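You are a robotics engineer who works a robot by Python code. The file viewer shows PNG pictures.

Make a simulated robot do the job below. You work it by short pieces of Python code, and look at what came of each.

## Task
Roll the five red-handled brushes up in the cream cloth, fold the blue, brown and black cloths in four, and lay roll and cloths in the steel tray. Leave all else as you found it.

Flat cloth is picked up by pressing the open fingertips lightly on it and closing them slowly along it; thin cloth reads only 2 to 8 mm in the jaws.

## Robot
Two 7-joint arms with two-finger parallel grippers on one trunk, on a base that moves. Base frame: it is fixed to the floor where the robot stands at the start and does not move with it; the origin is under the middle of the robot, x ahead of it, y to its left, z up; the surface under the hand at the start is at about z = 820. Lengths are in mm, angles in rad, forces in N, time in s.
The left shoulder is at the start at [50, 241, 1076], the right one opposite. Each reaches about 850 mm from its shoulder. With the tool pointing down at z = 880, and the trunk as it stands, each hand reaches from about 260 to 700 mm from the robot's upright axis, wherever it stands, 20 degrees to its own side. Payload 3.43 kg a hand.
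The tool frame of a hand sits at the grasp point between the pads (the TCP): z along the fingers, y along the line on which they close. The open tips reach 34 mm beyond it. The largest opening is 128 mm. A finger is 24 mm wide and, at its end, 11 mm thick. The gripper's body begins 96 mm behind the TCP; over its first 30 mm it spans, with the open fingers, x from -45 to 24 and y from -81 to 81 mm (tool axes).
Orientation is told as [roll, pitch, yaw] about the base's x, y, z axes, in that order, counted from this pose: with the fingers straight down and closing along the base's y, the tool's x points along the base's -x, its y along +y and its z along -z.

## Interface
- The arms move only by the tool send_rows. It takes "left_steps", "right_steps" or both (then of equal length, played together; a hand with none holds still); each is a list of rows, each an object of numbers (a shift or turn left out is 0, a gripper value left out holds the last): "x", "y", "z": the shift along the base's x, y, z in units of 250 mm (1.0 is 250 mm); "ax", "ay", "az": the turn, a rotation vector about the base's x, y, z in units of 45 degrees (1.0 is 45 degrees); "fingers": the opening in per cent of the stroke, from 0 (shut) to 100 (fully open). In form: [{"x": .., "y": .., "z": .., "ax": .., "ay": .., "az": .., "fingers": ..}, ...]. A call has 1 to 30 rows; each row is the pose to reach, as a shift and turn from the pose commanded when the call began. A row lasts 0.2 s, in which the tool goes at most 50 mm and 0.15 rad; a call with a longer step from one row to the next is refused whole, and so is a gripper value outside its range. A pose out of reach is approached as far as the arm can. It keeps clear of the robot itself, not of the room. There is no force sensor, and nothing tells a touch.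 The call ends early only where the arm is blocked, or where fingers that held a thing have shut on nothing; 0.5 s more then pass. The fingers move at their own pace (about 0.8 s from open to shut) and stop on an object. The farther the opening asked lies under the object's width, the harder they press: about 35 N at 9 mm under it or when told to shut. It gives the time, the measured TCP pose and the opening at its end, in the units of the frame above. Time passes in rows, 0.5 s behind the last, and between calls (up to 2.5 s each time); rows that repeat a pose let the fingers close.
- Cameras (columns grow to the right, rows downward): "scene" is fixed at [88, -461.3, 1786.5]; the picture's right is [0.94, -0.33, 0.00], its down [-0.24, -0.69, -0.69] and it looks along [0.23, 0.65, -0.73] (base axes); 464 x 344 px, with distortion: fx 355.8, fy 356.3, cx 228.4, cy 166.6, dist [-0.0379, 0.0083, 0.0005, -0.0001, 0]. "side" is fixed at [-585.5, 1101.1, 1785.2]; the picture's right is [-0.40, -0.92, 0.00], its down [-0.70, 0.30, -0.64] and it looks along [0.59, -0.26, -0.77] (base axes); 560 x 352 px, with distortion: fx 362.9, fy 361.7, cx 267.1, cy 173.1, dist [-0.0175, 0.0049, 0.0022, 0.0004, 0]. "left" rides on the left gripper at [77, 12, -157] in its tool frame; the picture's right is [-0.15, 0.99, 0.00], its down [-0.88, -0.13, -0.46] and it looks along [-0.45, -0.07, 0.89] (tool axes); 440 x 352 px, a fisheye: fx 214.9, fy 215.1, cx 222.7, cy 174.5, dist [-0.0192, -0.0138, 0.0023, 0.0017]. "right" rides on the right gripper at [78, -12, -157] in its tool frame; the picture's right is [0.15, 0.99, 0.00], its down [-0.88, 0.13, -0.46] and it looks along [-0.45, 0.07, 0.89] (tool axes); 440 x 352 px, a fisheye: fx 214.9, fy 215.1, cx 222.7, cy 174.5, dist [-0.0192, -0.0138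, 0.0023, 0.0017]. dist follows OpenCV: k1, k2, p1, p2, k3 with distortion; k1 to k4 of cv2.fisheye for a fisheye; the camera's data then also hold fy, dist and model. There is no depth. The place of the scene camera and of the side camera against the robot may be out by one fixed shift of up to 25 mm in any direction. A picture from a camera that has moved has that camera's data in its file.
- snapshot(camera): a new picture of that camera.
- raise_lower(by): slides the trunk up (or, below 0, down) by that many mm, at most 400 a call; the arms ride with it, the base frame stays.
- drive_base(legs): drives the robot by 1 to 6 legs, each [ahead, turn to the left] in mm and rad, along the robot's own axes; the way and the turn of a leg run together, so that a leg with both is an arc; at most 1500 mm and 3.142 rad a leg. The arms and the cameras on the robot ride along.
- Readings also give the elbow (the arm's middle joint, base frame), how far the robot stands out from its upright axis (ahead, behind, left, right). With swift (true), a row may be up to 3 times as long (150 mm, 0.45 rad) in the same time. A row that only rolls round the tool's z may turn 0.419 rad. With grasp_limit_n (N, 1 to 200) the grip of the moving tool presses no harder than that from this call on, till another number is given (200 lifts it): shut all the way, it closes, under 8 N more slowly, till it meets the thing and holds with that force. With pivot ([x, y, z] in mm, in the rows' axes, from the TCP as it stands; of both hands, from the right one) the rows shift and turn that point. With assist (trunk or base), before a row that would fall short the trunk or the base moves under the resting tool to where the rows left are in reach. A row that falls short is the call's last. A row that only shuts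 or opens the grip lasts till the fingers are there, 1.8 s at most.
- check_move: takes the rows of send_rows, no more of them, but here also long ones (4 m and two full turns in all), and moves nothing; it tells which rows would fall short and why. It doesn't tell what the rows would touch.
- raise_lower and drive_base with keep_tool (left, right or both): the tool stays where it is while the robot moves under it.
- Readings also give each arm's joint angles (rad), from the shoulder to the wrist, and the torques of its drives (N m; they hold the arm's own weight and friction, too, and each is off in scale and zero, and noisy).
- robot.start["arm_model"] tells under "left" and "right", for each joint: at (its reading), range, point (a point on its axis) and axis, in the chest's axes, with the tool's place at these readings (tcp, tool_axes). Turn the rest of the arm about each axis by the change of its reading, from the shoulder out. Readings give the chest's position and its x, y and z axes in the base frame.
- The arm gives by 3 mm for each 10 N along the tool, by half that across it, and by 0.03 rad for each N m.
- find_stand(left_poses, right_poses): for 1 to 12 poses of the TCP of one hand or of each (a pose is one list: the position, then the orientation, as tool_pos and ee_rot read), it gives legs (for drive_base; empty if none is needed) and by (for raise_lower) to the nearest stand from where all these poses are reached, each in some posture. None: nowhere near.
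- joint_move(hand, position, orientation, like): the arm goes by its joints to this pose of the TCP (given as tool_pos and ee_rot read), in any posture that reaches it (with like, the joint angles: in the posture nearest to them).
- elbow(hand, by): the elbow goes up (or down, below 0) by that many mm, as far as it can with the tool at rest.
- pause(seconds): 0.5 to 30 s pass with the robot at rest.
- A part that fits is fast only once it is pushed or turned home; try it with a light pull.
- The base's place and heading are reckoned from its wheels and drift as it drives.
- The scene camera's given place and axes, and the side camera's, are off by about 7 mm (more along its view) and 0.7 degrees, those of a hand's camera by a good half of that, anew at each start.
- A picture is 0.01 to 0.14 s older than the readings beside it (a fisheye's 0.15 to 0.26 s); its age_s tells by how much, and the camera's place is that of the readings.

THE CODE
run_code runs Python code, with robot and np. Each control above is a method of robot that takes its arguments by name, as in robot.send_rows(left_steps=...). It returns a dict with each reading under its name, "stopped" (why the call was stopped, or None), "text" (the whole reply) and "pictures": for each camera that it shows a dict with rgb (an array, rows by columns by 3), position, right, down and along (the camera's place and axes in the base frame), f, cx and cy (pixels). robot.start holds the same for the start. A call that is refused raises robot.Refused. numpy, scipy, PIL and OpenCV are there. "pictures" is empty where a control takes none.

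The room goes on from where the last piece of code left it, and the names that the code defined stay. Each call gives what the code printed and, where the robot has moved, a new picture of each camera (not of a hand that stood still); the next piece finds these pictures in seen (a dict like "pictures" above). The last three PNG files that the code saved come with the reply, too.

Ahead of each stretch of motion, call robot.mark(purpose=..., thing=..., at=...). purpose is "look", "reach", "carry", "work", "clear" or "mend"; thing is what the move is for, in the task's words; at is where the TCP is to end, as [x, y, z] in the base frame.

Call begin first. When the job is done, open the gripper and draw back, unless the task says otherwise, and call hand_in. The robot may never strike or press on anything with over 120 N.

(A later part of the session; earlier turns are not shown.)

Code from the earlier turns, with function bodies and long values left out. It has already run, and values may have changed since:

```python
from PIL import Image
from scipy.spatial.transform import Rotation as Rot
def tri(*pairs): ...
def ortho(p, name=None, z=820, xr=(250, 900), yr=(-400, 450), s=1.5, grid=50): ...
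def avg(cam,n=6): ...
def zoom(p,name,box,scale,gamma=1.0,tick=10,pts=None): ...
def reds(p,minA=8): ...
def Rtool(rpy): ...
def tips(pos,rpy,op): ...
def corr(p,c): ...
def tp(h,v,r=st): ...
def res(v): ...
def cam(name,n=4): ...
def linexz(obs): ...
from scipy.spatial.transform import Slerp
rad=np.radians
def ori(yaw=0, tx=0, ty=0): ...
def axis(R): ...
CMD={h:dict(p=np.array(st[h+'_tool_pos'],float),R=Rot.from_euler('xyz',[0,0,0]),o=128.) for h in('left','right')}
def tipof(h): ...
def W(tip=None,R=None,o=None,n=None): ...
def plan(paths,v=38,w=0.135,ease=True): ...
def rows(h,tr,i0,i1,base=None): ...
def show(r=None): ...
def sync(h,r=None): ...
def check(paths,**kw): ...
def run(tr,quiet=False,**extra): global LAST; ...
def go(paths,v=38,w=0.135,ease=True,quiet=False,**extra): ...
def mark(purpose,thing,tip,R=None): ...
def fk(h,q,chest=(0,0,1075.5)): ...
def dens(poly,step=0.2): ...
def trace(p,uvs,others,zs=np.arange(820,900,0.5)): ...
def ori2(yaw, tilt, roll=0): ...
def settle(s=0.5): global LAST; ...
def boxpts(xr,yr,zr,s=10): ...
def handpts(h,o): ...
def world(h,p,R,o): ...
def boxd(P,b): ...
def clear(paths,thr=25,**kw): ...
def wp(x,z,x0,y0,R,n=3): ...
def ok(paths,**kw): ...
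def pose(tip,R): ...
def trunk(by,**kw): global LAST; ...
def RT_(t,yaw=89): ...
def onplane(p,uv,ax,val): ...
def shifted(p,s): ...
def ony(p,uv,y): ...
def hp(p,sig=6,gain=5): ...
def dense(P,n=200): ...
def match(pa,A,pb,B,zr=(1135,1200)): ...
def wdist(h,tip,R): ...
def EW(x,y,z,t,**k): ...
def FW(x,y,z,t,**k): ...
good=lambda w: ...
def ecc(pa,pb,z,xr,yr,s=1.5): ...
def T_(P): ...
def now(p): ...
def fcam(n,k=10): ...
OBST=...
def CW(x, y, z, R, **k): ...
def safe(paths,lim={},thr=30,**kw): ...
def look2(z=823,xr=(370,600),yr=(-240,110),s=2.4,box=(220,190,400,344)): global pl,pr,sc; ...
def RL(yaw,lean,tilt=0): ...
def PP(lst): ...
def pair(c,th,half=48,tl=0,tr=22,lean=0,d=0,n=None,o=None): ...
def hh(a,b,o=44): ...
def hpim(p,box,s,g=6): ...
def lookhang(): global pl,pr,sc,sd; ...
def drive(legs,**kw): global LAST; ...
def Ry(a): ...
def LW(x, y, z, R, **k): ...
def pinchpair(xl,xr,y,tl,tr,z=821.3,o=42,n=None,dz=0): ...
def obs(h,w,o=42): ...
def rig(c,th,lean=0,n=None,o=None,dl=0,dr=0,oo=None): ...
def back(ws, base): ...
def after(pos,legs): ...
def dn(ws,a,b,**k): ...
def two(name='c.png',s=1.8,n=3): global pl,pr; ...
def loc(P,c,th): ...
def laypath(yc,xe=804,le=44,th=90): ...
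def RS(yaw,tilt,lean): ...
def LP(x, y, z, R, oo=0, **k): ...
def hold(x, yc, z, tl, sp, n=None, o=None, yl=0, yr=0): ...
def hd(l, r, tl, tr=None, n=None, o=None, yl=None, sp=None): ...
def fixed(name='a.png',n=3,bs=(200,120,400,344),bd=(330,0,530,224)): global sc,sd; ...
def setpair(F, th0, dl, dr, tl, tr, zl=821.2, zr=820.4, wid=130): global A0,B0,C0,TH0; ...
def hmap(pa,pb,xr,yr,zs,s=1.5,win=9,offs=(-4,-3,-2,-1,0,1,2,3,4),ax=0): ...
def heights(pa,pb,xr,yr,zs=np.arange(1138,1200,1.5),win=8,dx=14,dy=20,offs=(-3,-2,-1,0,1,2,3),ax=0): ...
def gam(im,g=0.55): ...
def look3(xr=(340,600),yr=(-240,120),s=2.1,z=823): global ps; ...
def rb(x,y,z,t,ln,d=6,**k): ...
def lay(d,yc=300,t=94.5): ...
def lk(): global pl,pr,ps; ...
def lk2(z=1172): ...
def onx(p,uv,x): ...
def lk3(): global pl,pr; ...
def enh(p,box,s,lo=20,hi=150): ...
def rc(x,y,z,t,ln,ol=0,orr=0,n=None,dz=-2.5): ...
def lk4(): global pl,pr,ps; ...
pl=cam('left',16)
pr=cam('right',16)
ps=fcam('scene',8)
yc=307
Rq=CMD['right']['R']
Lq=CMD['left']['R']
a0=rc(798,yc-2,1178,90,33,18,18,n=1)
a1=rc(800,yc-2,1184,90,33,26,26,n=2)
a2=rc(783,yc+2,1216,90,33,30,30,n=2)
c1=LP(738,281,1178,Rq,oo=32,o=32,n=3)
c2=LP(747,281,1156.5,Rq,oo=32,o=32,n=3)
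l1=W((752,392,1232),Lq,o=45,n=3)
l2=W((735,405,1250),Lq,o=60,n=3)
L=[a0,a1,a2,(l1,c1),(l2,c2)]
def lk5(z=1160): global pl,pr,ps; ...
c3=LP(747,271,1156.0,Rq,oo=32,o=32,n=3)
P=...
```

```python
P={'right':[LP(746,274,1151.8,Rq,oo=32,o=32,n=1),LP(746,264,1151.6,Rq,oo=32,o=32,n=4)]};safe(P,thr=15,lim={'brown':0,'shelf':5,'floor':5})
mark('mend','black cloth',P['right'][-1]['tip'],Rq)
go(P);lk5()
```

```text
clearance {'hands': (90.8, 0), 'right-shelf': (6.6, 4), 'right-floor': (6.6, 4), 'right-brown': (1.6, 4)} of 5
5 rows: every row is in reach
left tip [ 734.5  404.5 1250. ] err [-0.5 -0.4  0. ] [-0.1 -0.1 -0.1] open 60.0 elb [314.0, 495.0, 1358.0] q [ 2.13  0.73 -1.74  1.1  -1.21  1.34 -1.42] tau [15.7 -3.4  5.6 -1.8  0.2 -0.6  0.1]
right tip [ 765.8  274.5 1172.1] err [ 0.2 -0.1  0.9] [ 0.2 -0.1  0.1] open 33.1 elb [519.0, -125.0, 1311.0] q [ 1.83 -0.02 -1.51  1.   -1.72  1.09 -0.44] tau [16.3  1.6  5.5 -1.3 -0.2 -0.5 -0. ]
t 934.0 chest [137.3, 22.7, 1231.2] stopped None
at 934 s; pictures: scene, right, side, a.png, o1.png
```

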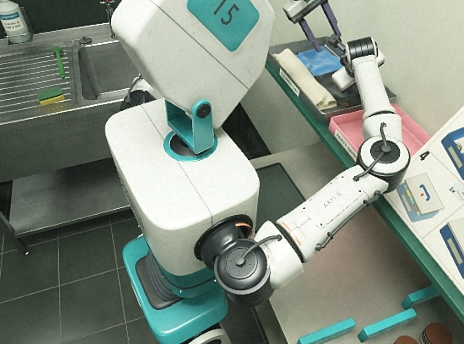

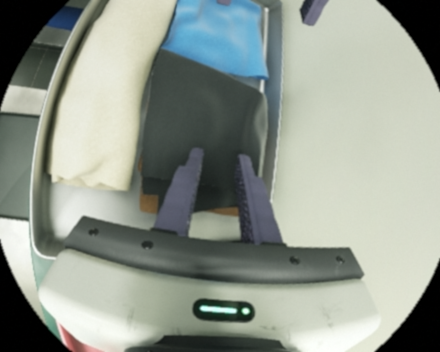

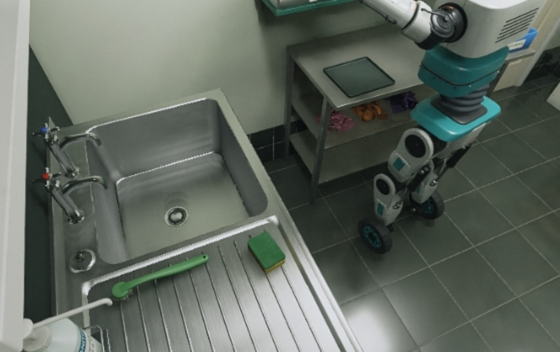

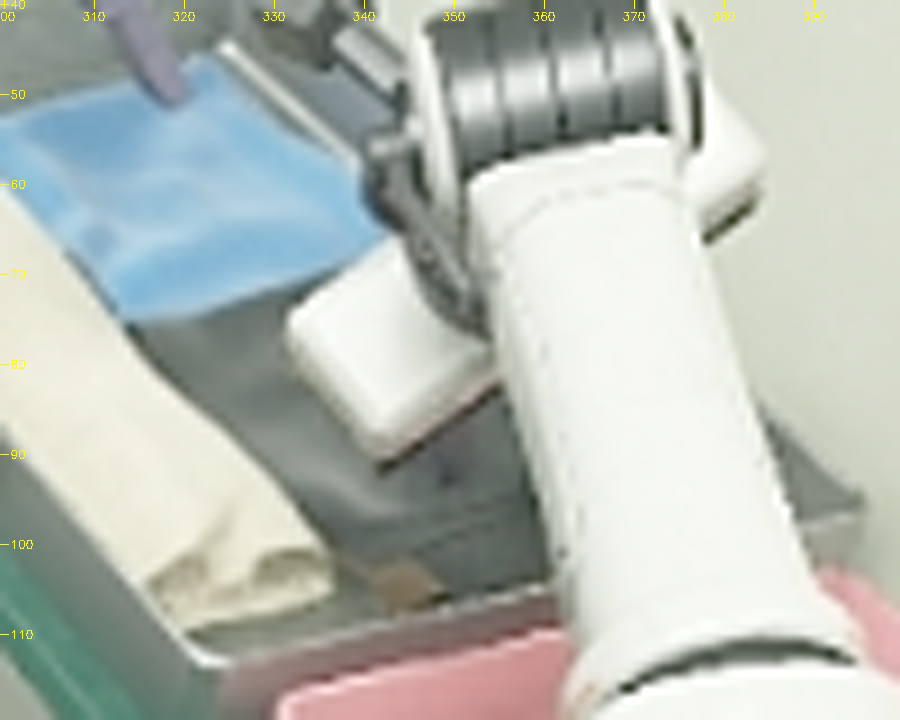

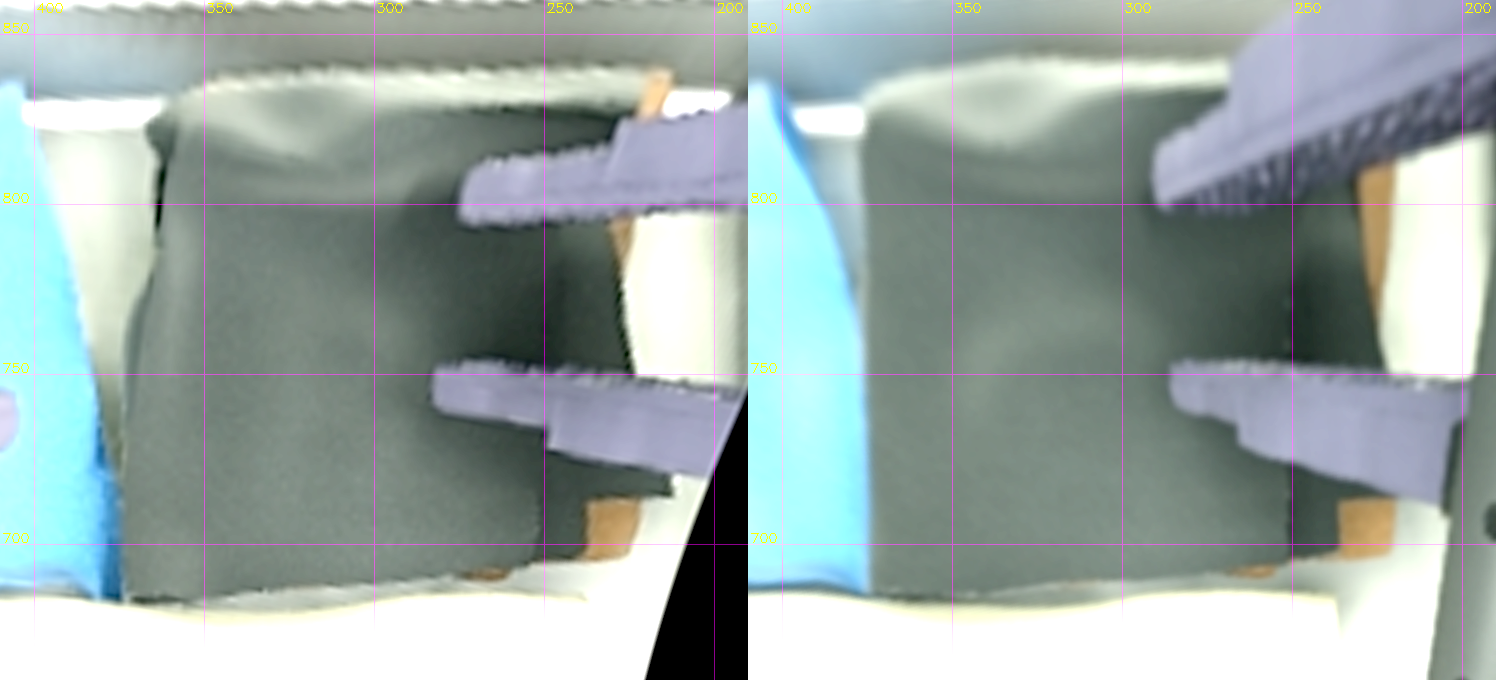

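```python
P={'right':[LP(746,264,1152.5,Rq,oo=32,o=32,n=1),LP(746,257,1152.4,Rq,oo=32,o=32,n=4)]};safe(P,thr=15,lim={'brown':0,'shelf':5,'floor':5})
mark('mend','black cloth',P['right'][-1]['tip'],Rq)
go(P);lk5()
```

```text
clearance {'hands': (99.3, 0), 'right-shelf': (7.4, 3), 'right-floor': (7.4, 3), 'right-brown': (2.4, 3)} of 5
5 rows: every row is in reach
left tip [ 734.5  404.5 1249.9] err [-0.5 -0.4 -0.1] [-0.1 -0.1 -0.1] open 60.0 elb [314.0, 495.0, 1358.0] q [ 2.13  0.73 -1.74  1.1  -1.21  1.34 -1.42] tau [15.6 -3.3  5.6 -1.8  0.2 -0.6  0.1]
right tip [ 765.7  267.9 1173. ] err [0.1 0.3 1. ] [ 0.2 -0.1  0.1] open 33.2 elb [521.0, -133.0, 1312.0] q [ 1.83  0.   -1.51  1.03 -1.72  1.09 -0.44] tau [16.7  1.8  5.8 -1.2 -0.2 -0.5  0. ]
t 935.2 chest [137.3, 22.7, 1231.1] stopped None
at 935 s; pictures: scene, right, side, a.png, o1.png
```

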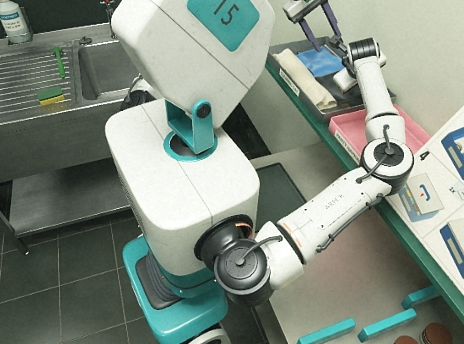

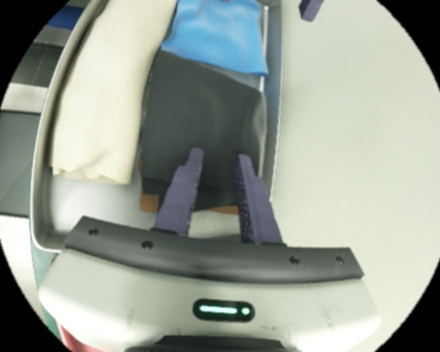

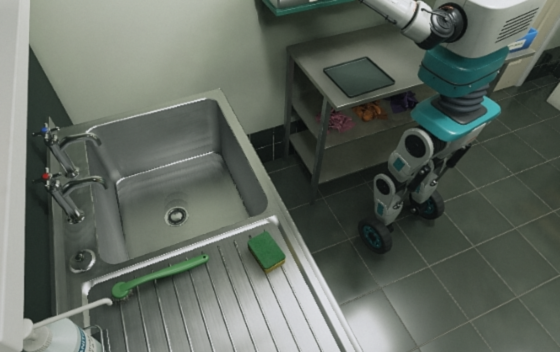

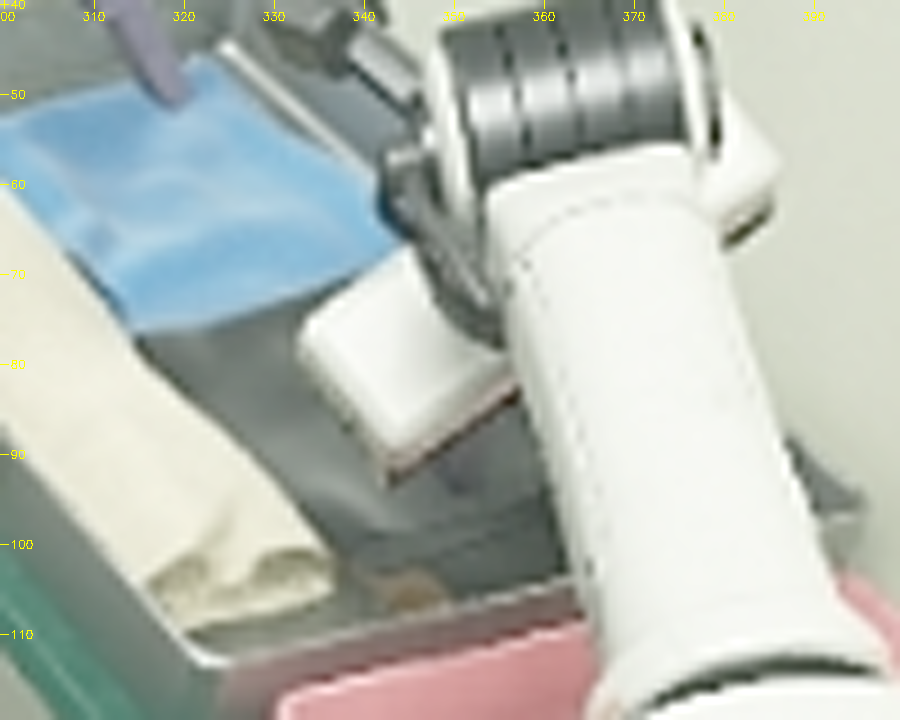

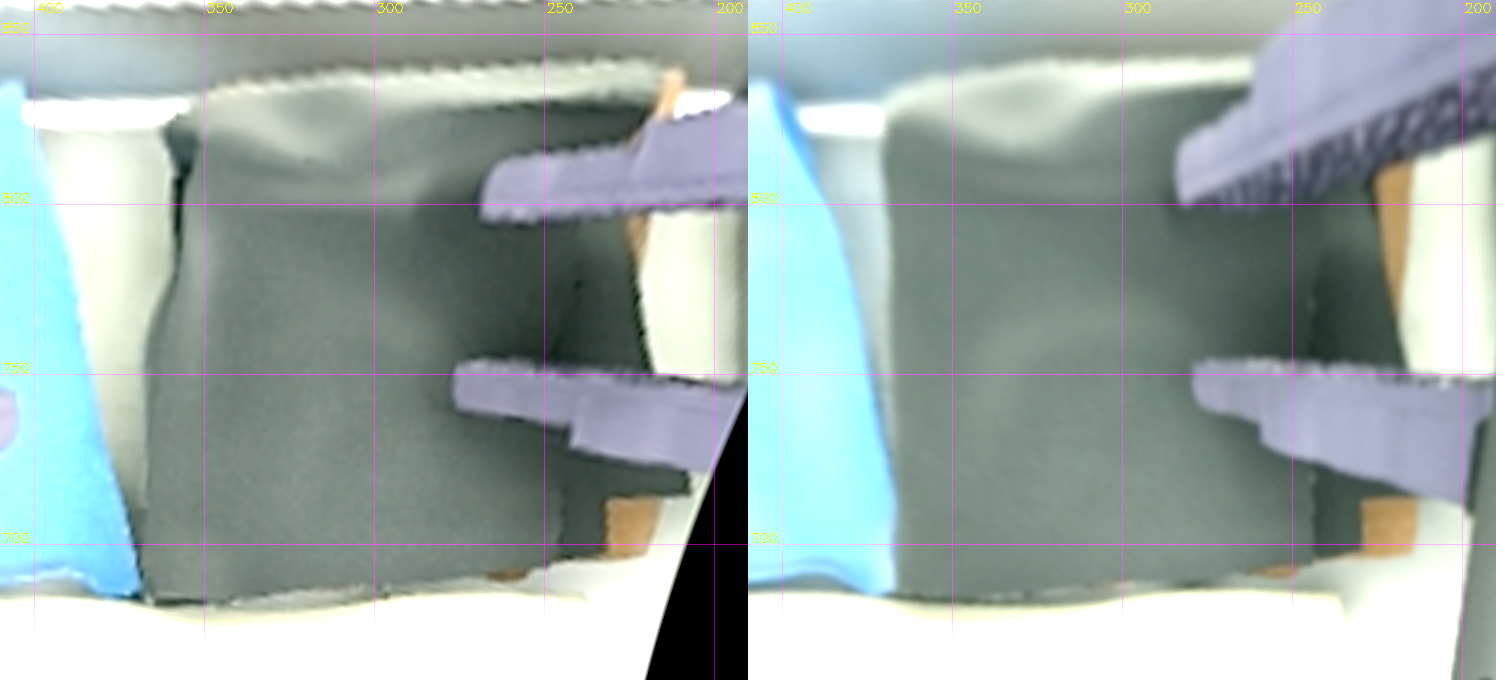

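```python
Rp=Rot.from_euler('x',rad(1.5))*ori2(-180+6,43)
Rm=Slerp([0,1],Rot.concatenate([Rq,Rp]))(0.5)
def LE(x,y,z,R,**k): return LW(x,y,z,R,**k)
P={'right':[LP(742,256,1176,Rq,oo=32,o=32,n=2),W((738,258,1206),Rm,o=30),LE(736,254,1180,Rp,o=28),LE(740,254,1161,Rp,o=28,n=3)]}
clear(P,thr=30);check(P);print(wdist('right',P['right'][-1]['tip'],Rp))
```

```text
clearance {'hands': (62.4, 13), 'right-shelf': (15.3, 16), 'right-pink': (29.4, 0), 'right-floor': (15.3, 16), 'right-roll': (28.7, 16), 'right-brown': (10.3, 16)} of 17
17 rows: every row is in reach
566.0
at 935 s; pictures: scene, side
```

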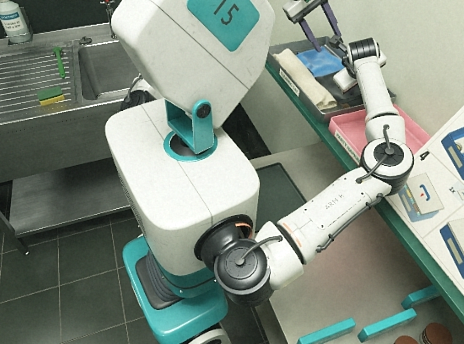

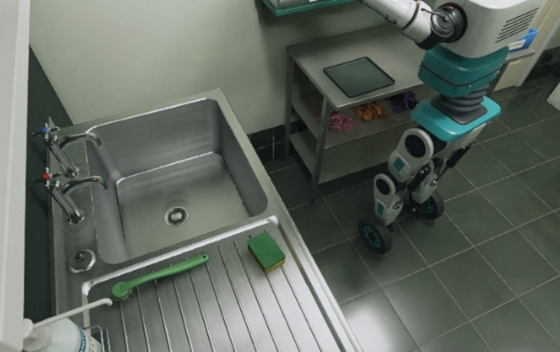

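```python
P={'right':[LP(742,256,1176,Rq,oo=32,o=32,n=2),W((738,258,1206),Rm,o=30),LE(736,257,1180,Rp,o=27),LE(740,257,1162,Rp,o=27,n=3)]}
safe(P,thr=30,lim={'brown':0,'shelf':5,'floor':5})
mark('mend','black cloth',P['right'][-1]['tip'],Rp)
go(P)
def lk6(z=1155):
    global pl,pr,ps
    pl=cam('left',12);pr=cam('right',12);ps=fcam('scene',8)
    zoom(ps,'a.png',(300,40,400,120),9,gamma=0.6)
    a=ortho(pl,None,z=z,xr=(670,840),yr=(185,385),s=3.8,grid=25);b=ortho(pr,None,z=z,xr=(670,840),yr=(185,385),s=3.8,grid=25)
    f=lambda im:(np.clip((im.astype(float)-20)/130,0,1)**0.7*255).astype(np.uint8)
    Image.fromarray(f(np.hstack([a,b]))).save('o1.png')
    Image.fromarray(enh(pr,(120,80,300,240),6,20,130)).save('z2.png')
lk6()
```

```text
clearance {'hands': (61.3, 13), 'right-shelf': (16.4, 16), 'right-pink': (29.4, 0), 'right-floor': (16.4, 16), 'right-roll': (29.3, 16), 'right-brown': (11.4, 16)} of 17
17 rows: every row is in reach
left tip [ 734.6  404.3 1250. ] err [-0.4 -0.6  0. ] [-0.1 -0.1 -0.1] open 60.0 elb [314.0, 495.0, 1358.0] q [ 2.13  0.73 -1.74  1.1  -1.21  1.34 -1.42] tau [15.7 -3.   5.6 -1.8  0.1 -0.6  0. ]
right tip [ 748.3  257.1 1170.7] err [-0.4 -0.7  0.5] [0.1 0.1 0.2] open 27.2 elb [485.0, -55.0, 1326.0] q [ 1.9  -0.27 -1.58  0.89 -1.96  1.43  1.27] tau [15.6  3.4  4.7 -1.6 -0.6 -0.3 -0. ]
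t 939.0 chest [137.4, 22.5, 1231.2] stopped None
at 939 s; pictures: scene, right, side, a.png, o1.png, z2.png
```

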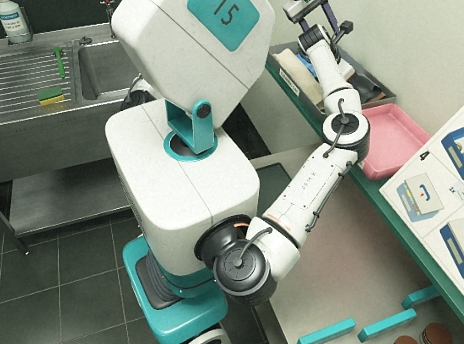

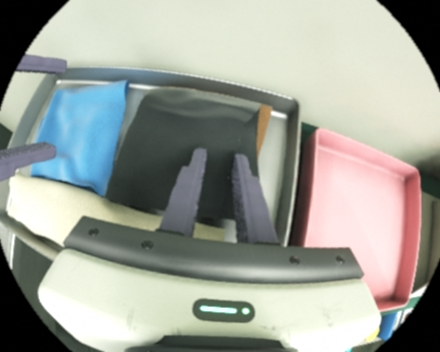

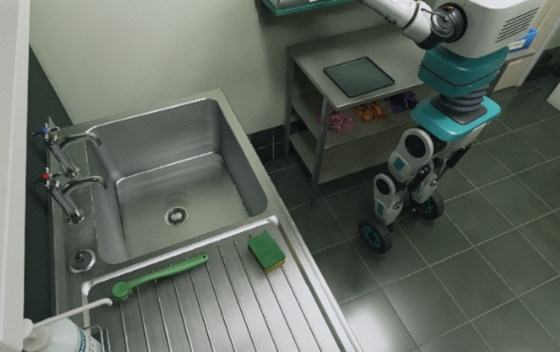

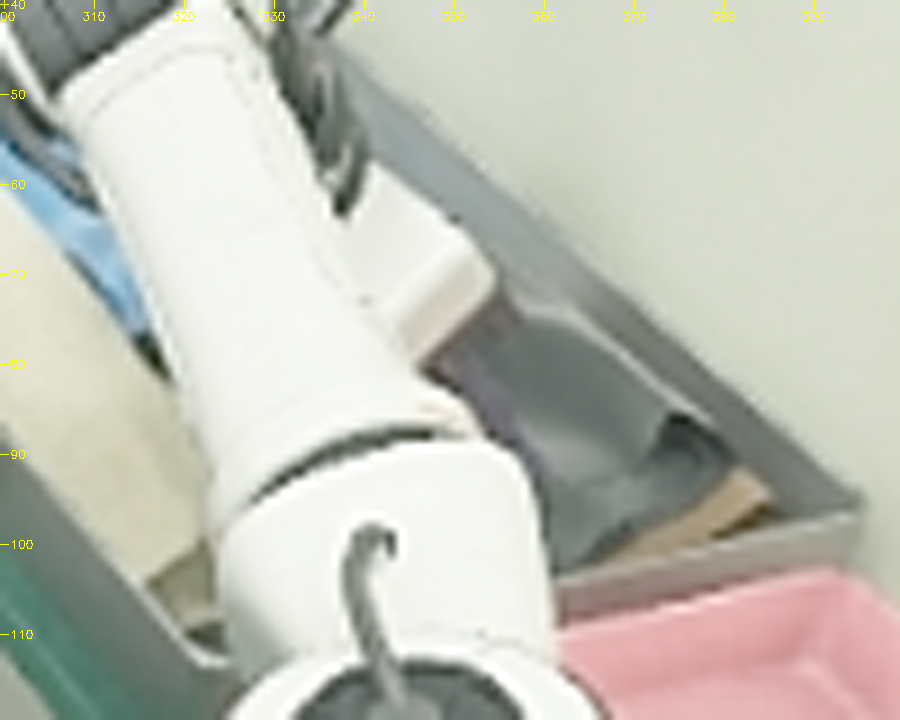

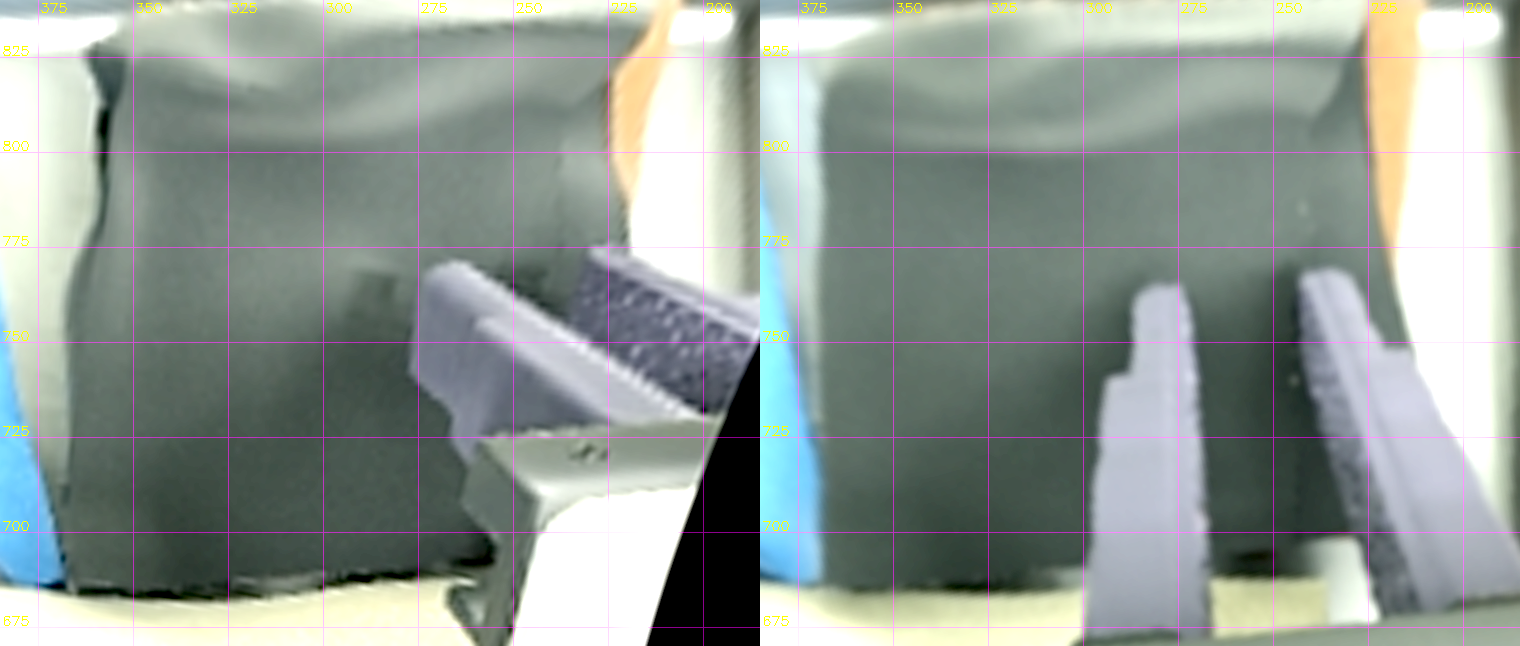

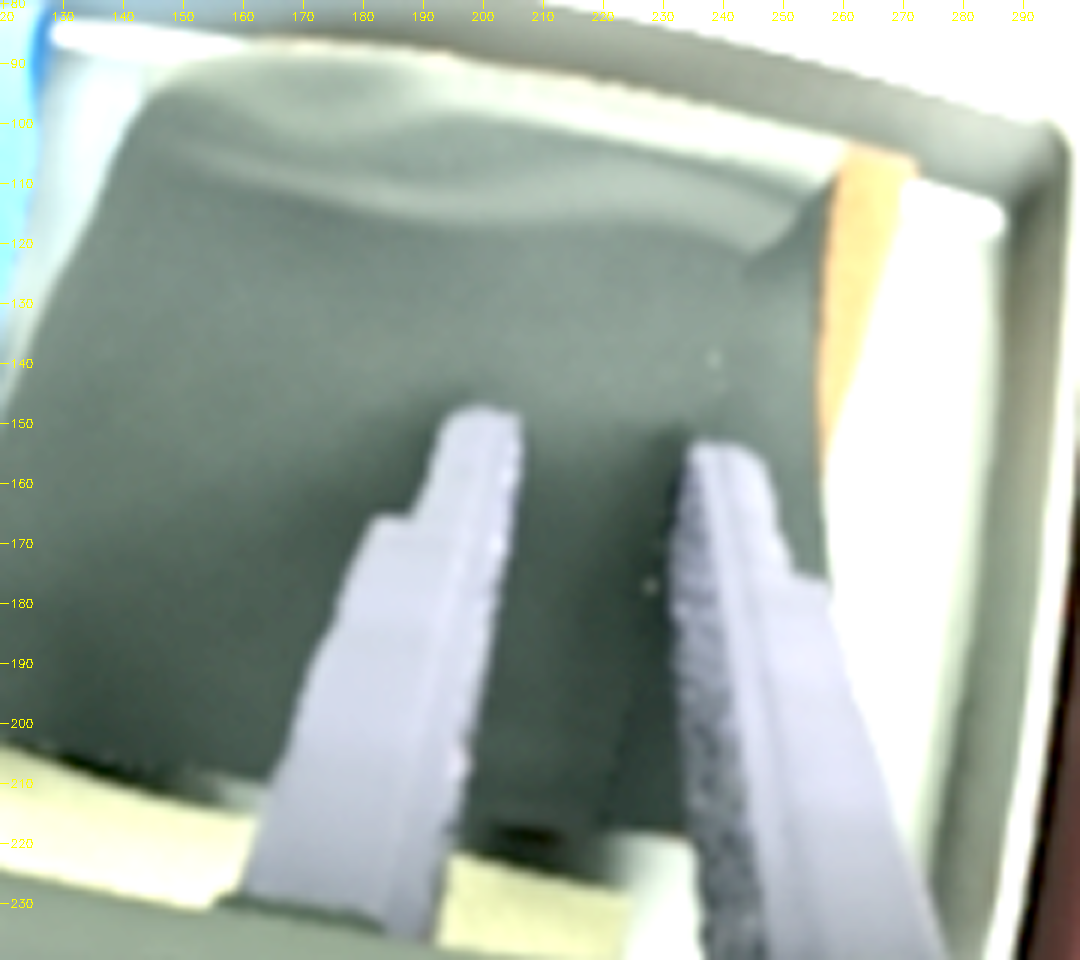

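```python
P={'right':[LE(740,255.5,1152.0,Rp,o=27,n=3),LE(740,254,1151.9,Rp,o=0,n=4),LE(741,252,1158,Rp,o=0,n=2)]}
safe(P,thr=20,ease=False,lim={'brown':0,'shelf':5,'floor':5})
mark('mend','black cloth',P['right'][-1]['tip'],Rp)
go(P,ease=False);lk6()
```

```text
clearance {'hands': (72.9, 1), 'right-shelf': (6.4, 2), 'right-floor': (6.4, 2), 'right-brown': (1.4, 2)} of 9
9 rows: every row is in reach
left tip [ 734.5  404.5 1249.9] err [-0.5 -0.4 -0.1] [-0.1 -0.1 -0.1] open 60.0 elb [314.0, 495.0, 1358.0] q [ 2.13  0.73 -1.74  1.1  -1.21  1.34 -1.42] tau [15.8 -3.5  5.7 -1.9  0.1 -0.6  0.1]
right tip [ 749.1  252.8 1166.2] err [-0.7 -0.  -0.1] [ 0.1 -0.2  0.3] open 1.7 elb [489.0, -61.0, 1325.0] q [ 1.89 -0.25 -1.59  0.93 -1.97  1.42  1.29] tau [15.9  3.1  4.9 -2.1 -0.6 -0.1 -0. ]
t 942.4 chest [137.3, 22.7, 1231.1] stopped None
at 942 s; pictures: scene, right, side, a.png, o1.png, z2.png
```

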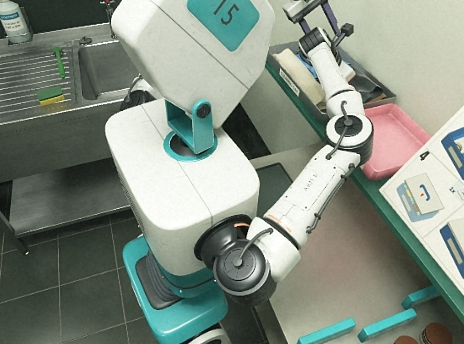

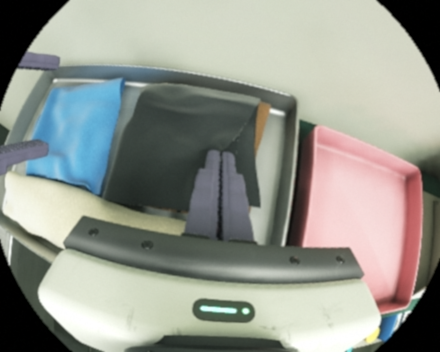

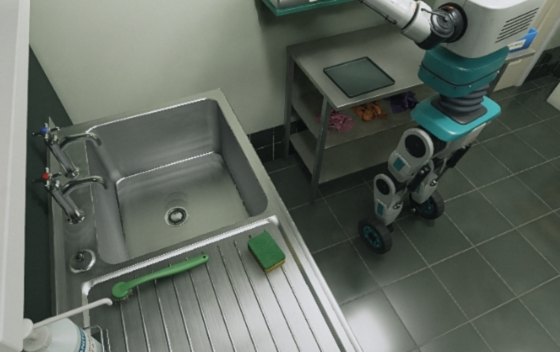

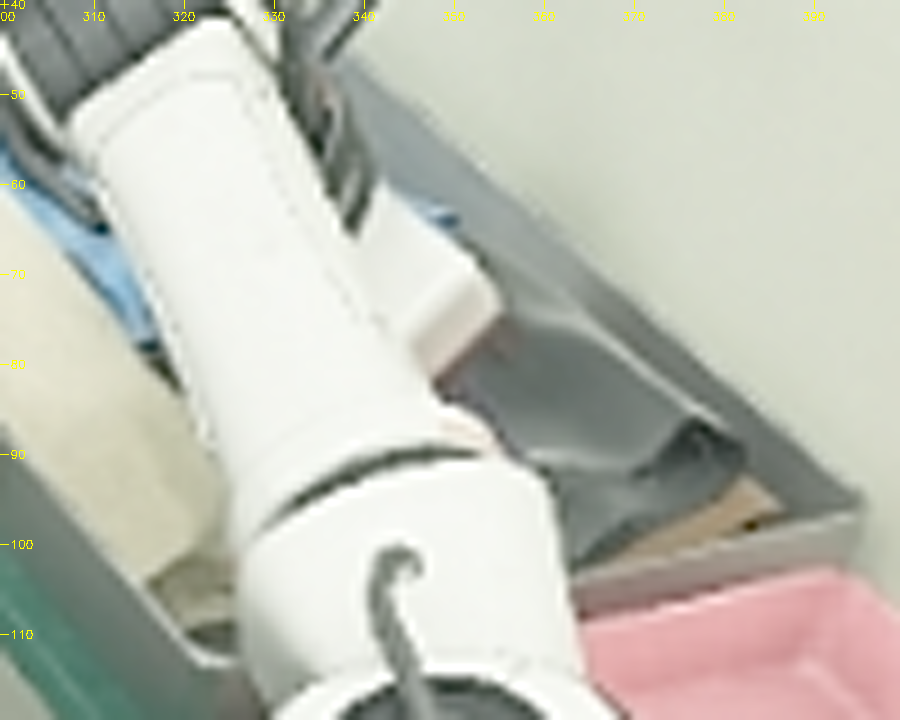

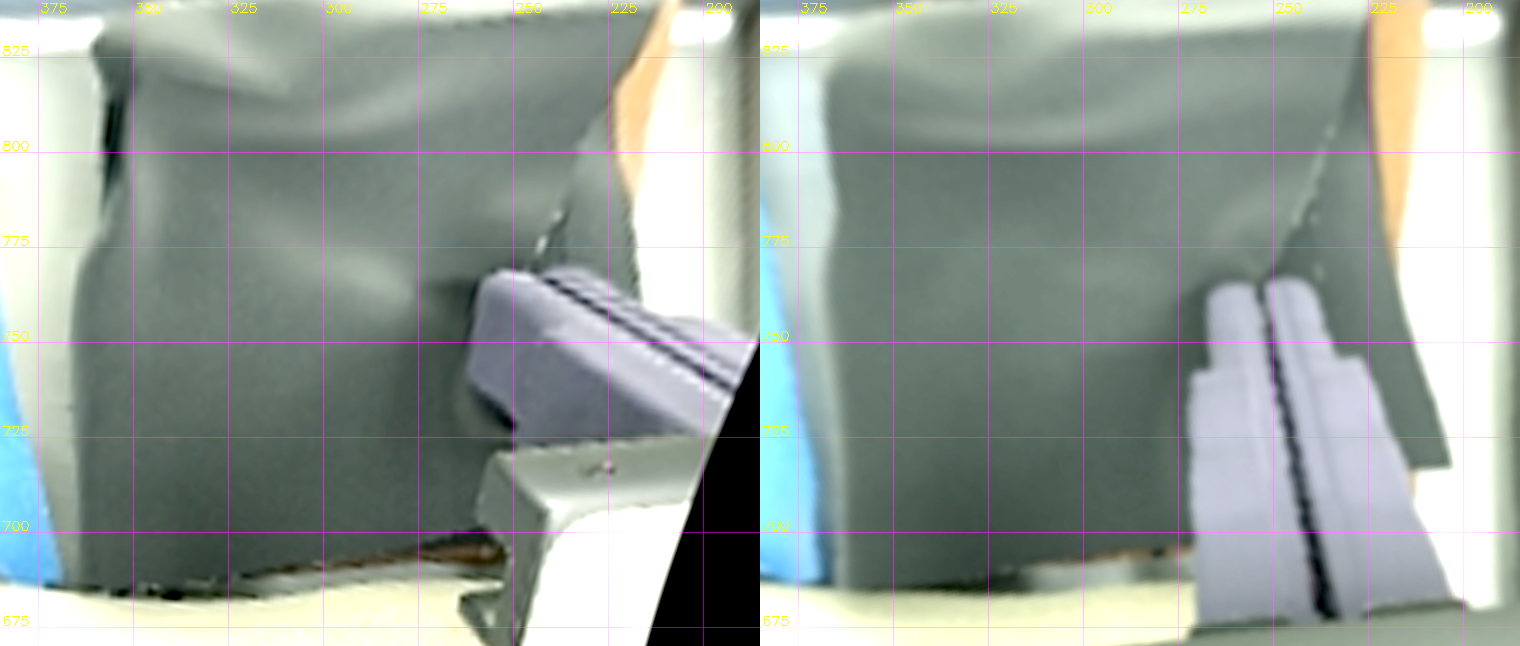

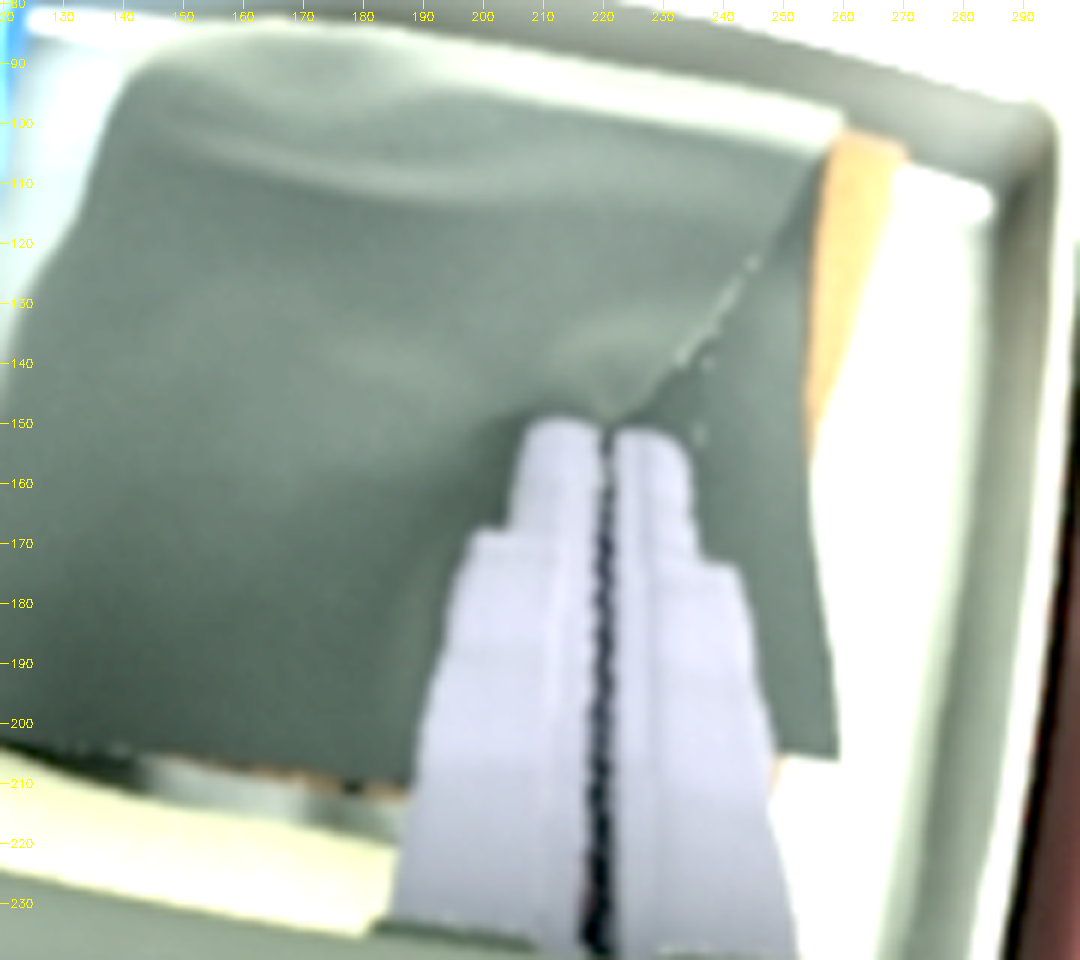

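```python
P={'right':[LE(747,230,1159,Rp,o=0,n=5)]}
safe(P,thr=30,lim={'brown':0,'shelf':5,'floor':5})
mark('mend','black cloth',P['right'][-1]['tip'],Rp)
go(P);lk6()
```

```text
clearance {'hands': (80.6, 0), 'right-shelf': (12.9, 0), 'right-tr': (22.8, 4), 'right-floor': (12.9, 0), 'right-roll': (29.1, 0), 'right-brown': (7.9, 0)} of 5
5 rows: every row is in reach
left tip [ 734.5  404.5 1249.9] err [-0.5 -0.4 -0.1] [-0.1 -0.1 -0.1] open 60.0 elb [314.0, 495.0, 1358.0] q [ 2.13  0.73 -1.74  1.1  -1.21  1.34 -1.42] tau [15.8 -3.3  5.7 -1.7  0.2 -0.7  0.1]
right tip [ 755.9  230.3 1168.4] err [ 0.1 -0.5  1.1] [ 0.1 -0.2  0.2] open 1.7 elb [499.0, -85.0, 1328.0] q [ 1.9  -0.16 -1.59  1.03 -1.97  1.43  1.31] tau [15.6  2.5  5.3 -2.1 -0.5 -0.2 -0. ]
t 943.7 chest [137.3, 22.6, 1231.2] stopped None
at 944 s; pictures: scene, right, side, a.png, o1.png, z2.png
```

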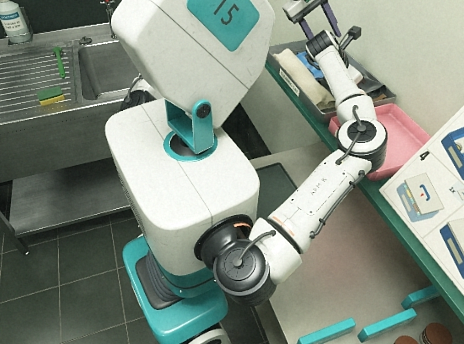

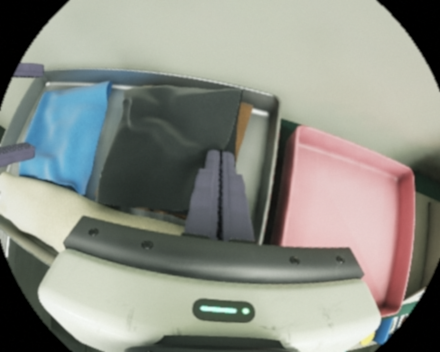

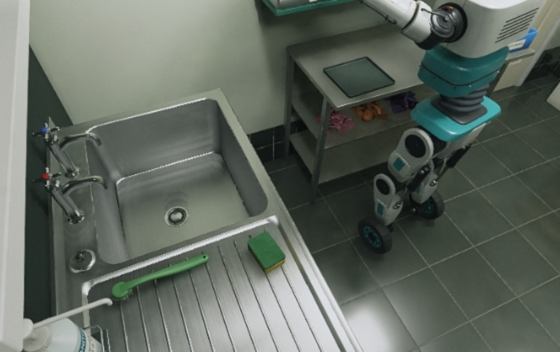

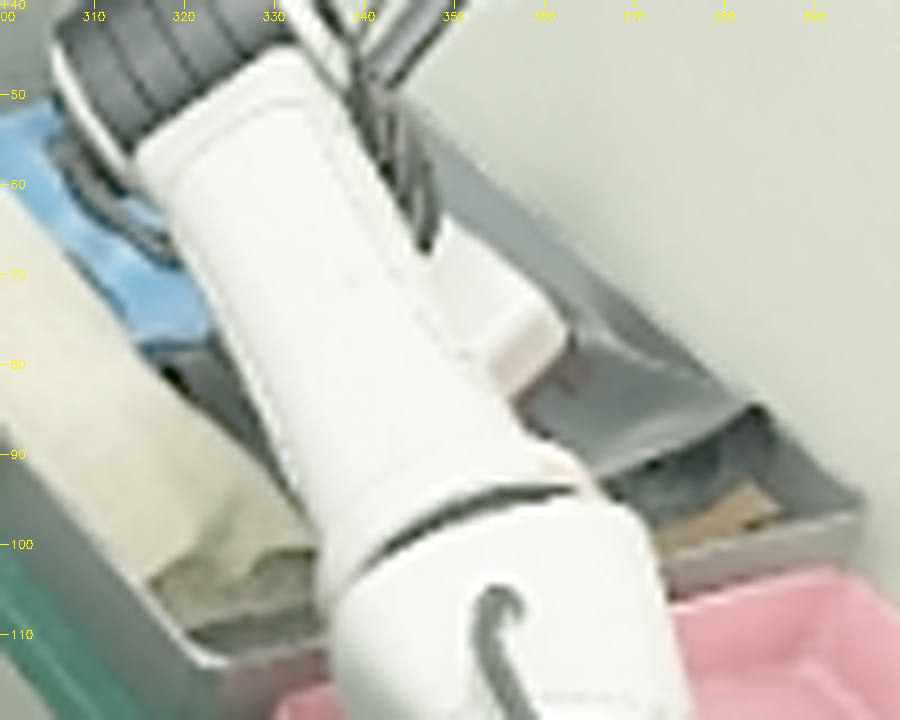

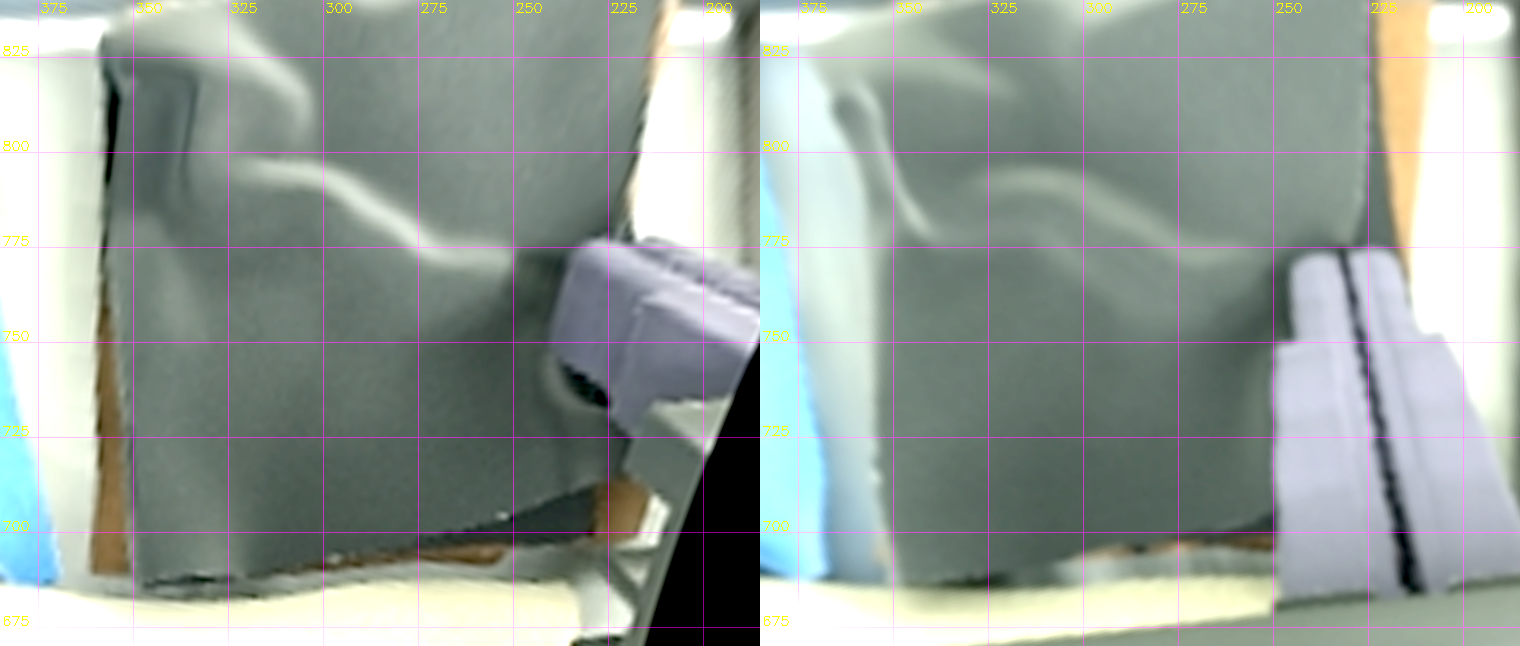

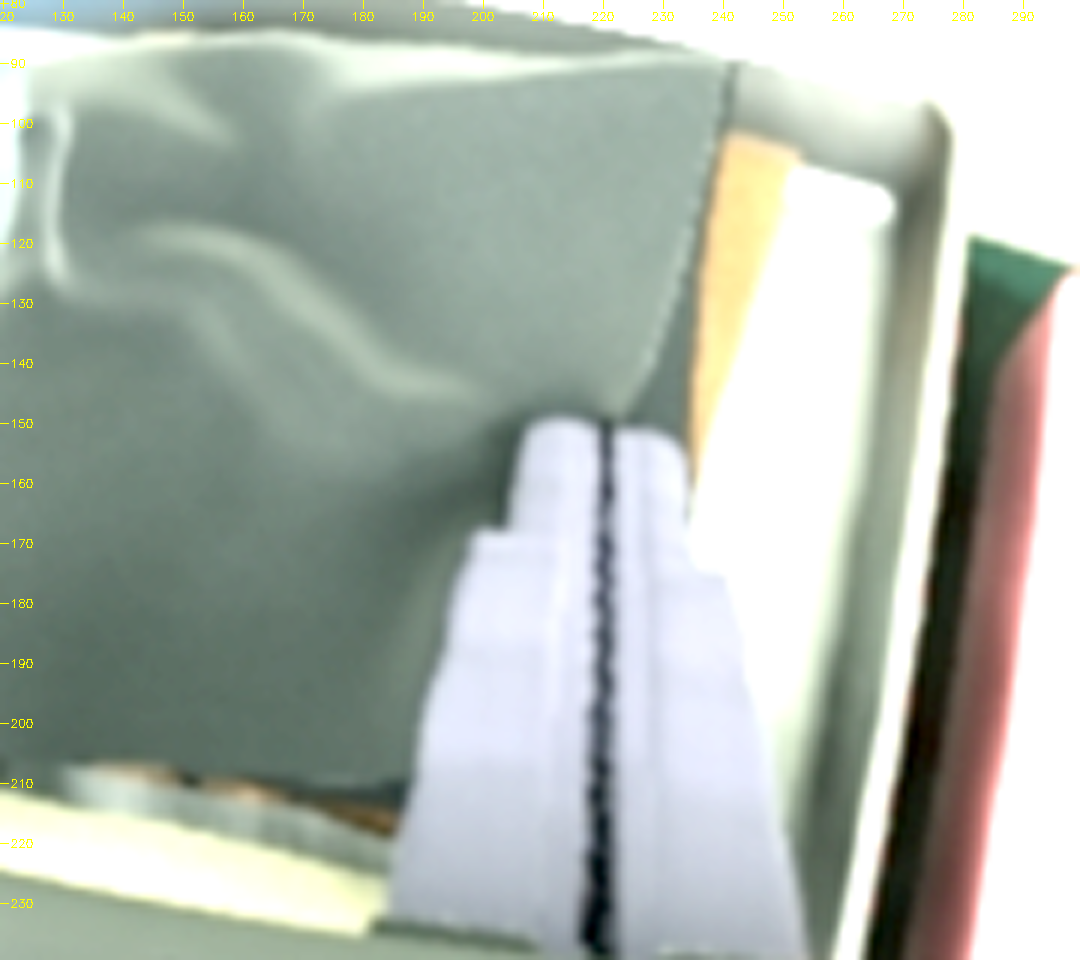

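```python
P={'right':[LE(740,231,1156,Rp,o=0,n=2),LE(740,231,1156,Rp,o=14,n=1),LE(739,227,1161,Rp,o=15,n=2),LE(730,232,1190,Rp,o=18,n=2),W((690,225,1270),ori2(-180+6,43),o=70)]}
safe(P,thr=30,lim={'brown':0,'shelf':5,'floor':5})
mark('clear','black cloth',P['right'][-1]['tip'],Rp)
go(P)
pl=cam('left',14);pr=cam('right',14);ps=fcam('scene',8)
zoom(ps,'a.png',(270,30,410,140),7,gamma=0.6)
a=ortho(pl,None,z=1160,xr=(670,850),yr=(185,385),s=3.8,grid=25);b=ortho(pr,None,z=1160,xr=(670,850),yr=(185,385),s=3.8,grid=25)
f=lambda im:(np.clip((im.astype(float)-20)/130,0,1)**0.7*255).astype(np.uint8)
Image.fromarray(f(np.hstack([a,b]))).save('o1.png');two()
```

```text
clearance {'hands': (46.7, 9), 'right-shelf': (10.5, 2), 'right-tr': (14.6, 3), 'right-floor': (10.5, 2), 'right-roll': (25.9, 2), 'right-brown': (5.8, 2)} of 10
10 rows: every row is in reach
left tip [ 734.5  404.7 1249.8] err [-0.5 -0.2 -0.2] [-0.1 -0.1 -0.1] open 60.0 elb [314.0, 495.0, 1358.0] q [ 2.13  0.73 -1.74  1.1  -1.21  1.34 -1.42] tau [15.8 -3.2  5.7 -1.7  0.2 -0.7  0.1]
right tip [ 689.3  224.7 1271. ] err [-0.7 -0.3  0.9] [-0.1 -0.1  0.1] open 70.3 elb [470.0, -81.0, 1385.0] q [ 2.1  -0.19 -1.46  1.04 -1.85  1.64  1.28] tau [13.6  4.3  5.  -2.6 -0.6 -0.1 -0. ]
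t 946.4 chest [137.4, 22.8, 1231.1] stopped None
at 946 s; pictures: scene, right, side, a.png, o1.png, c.png
```

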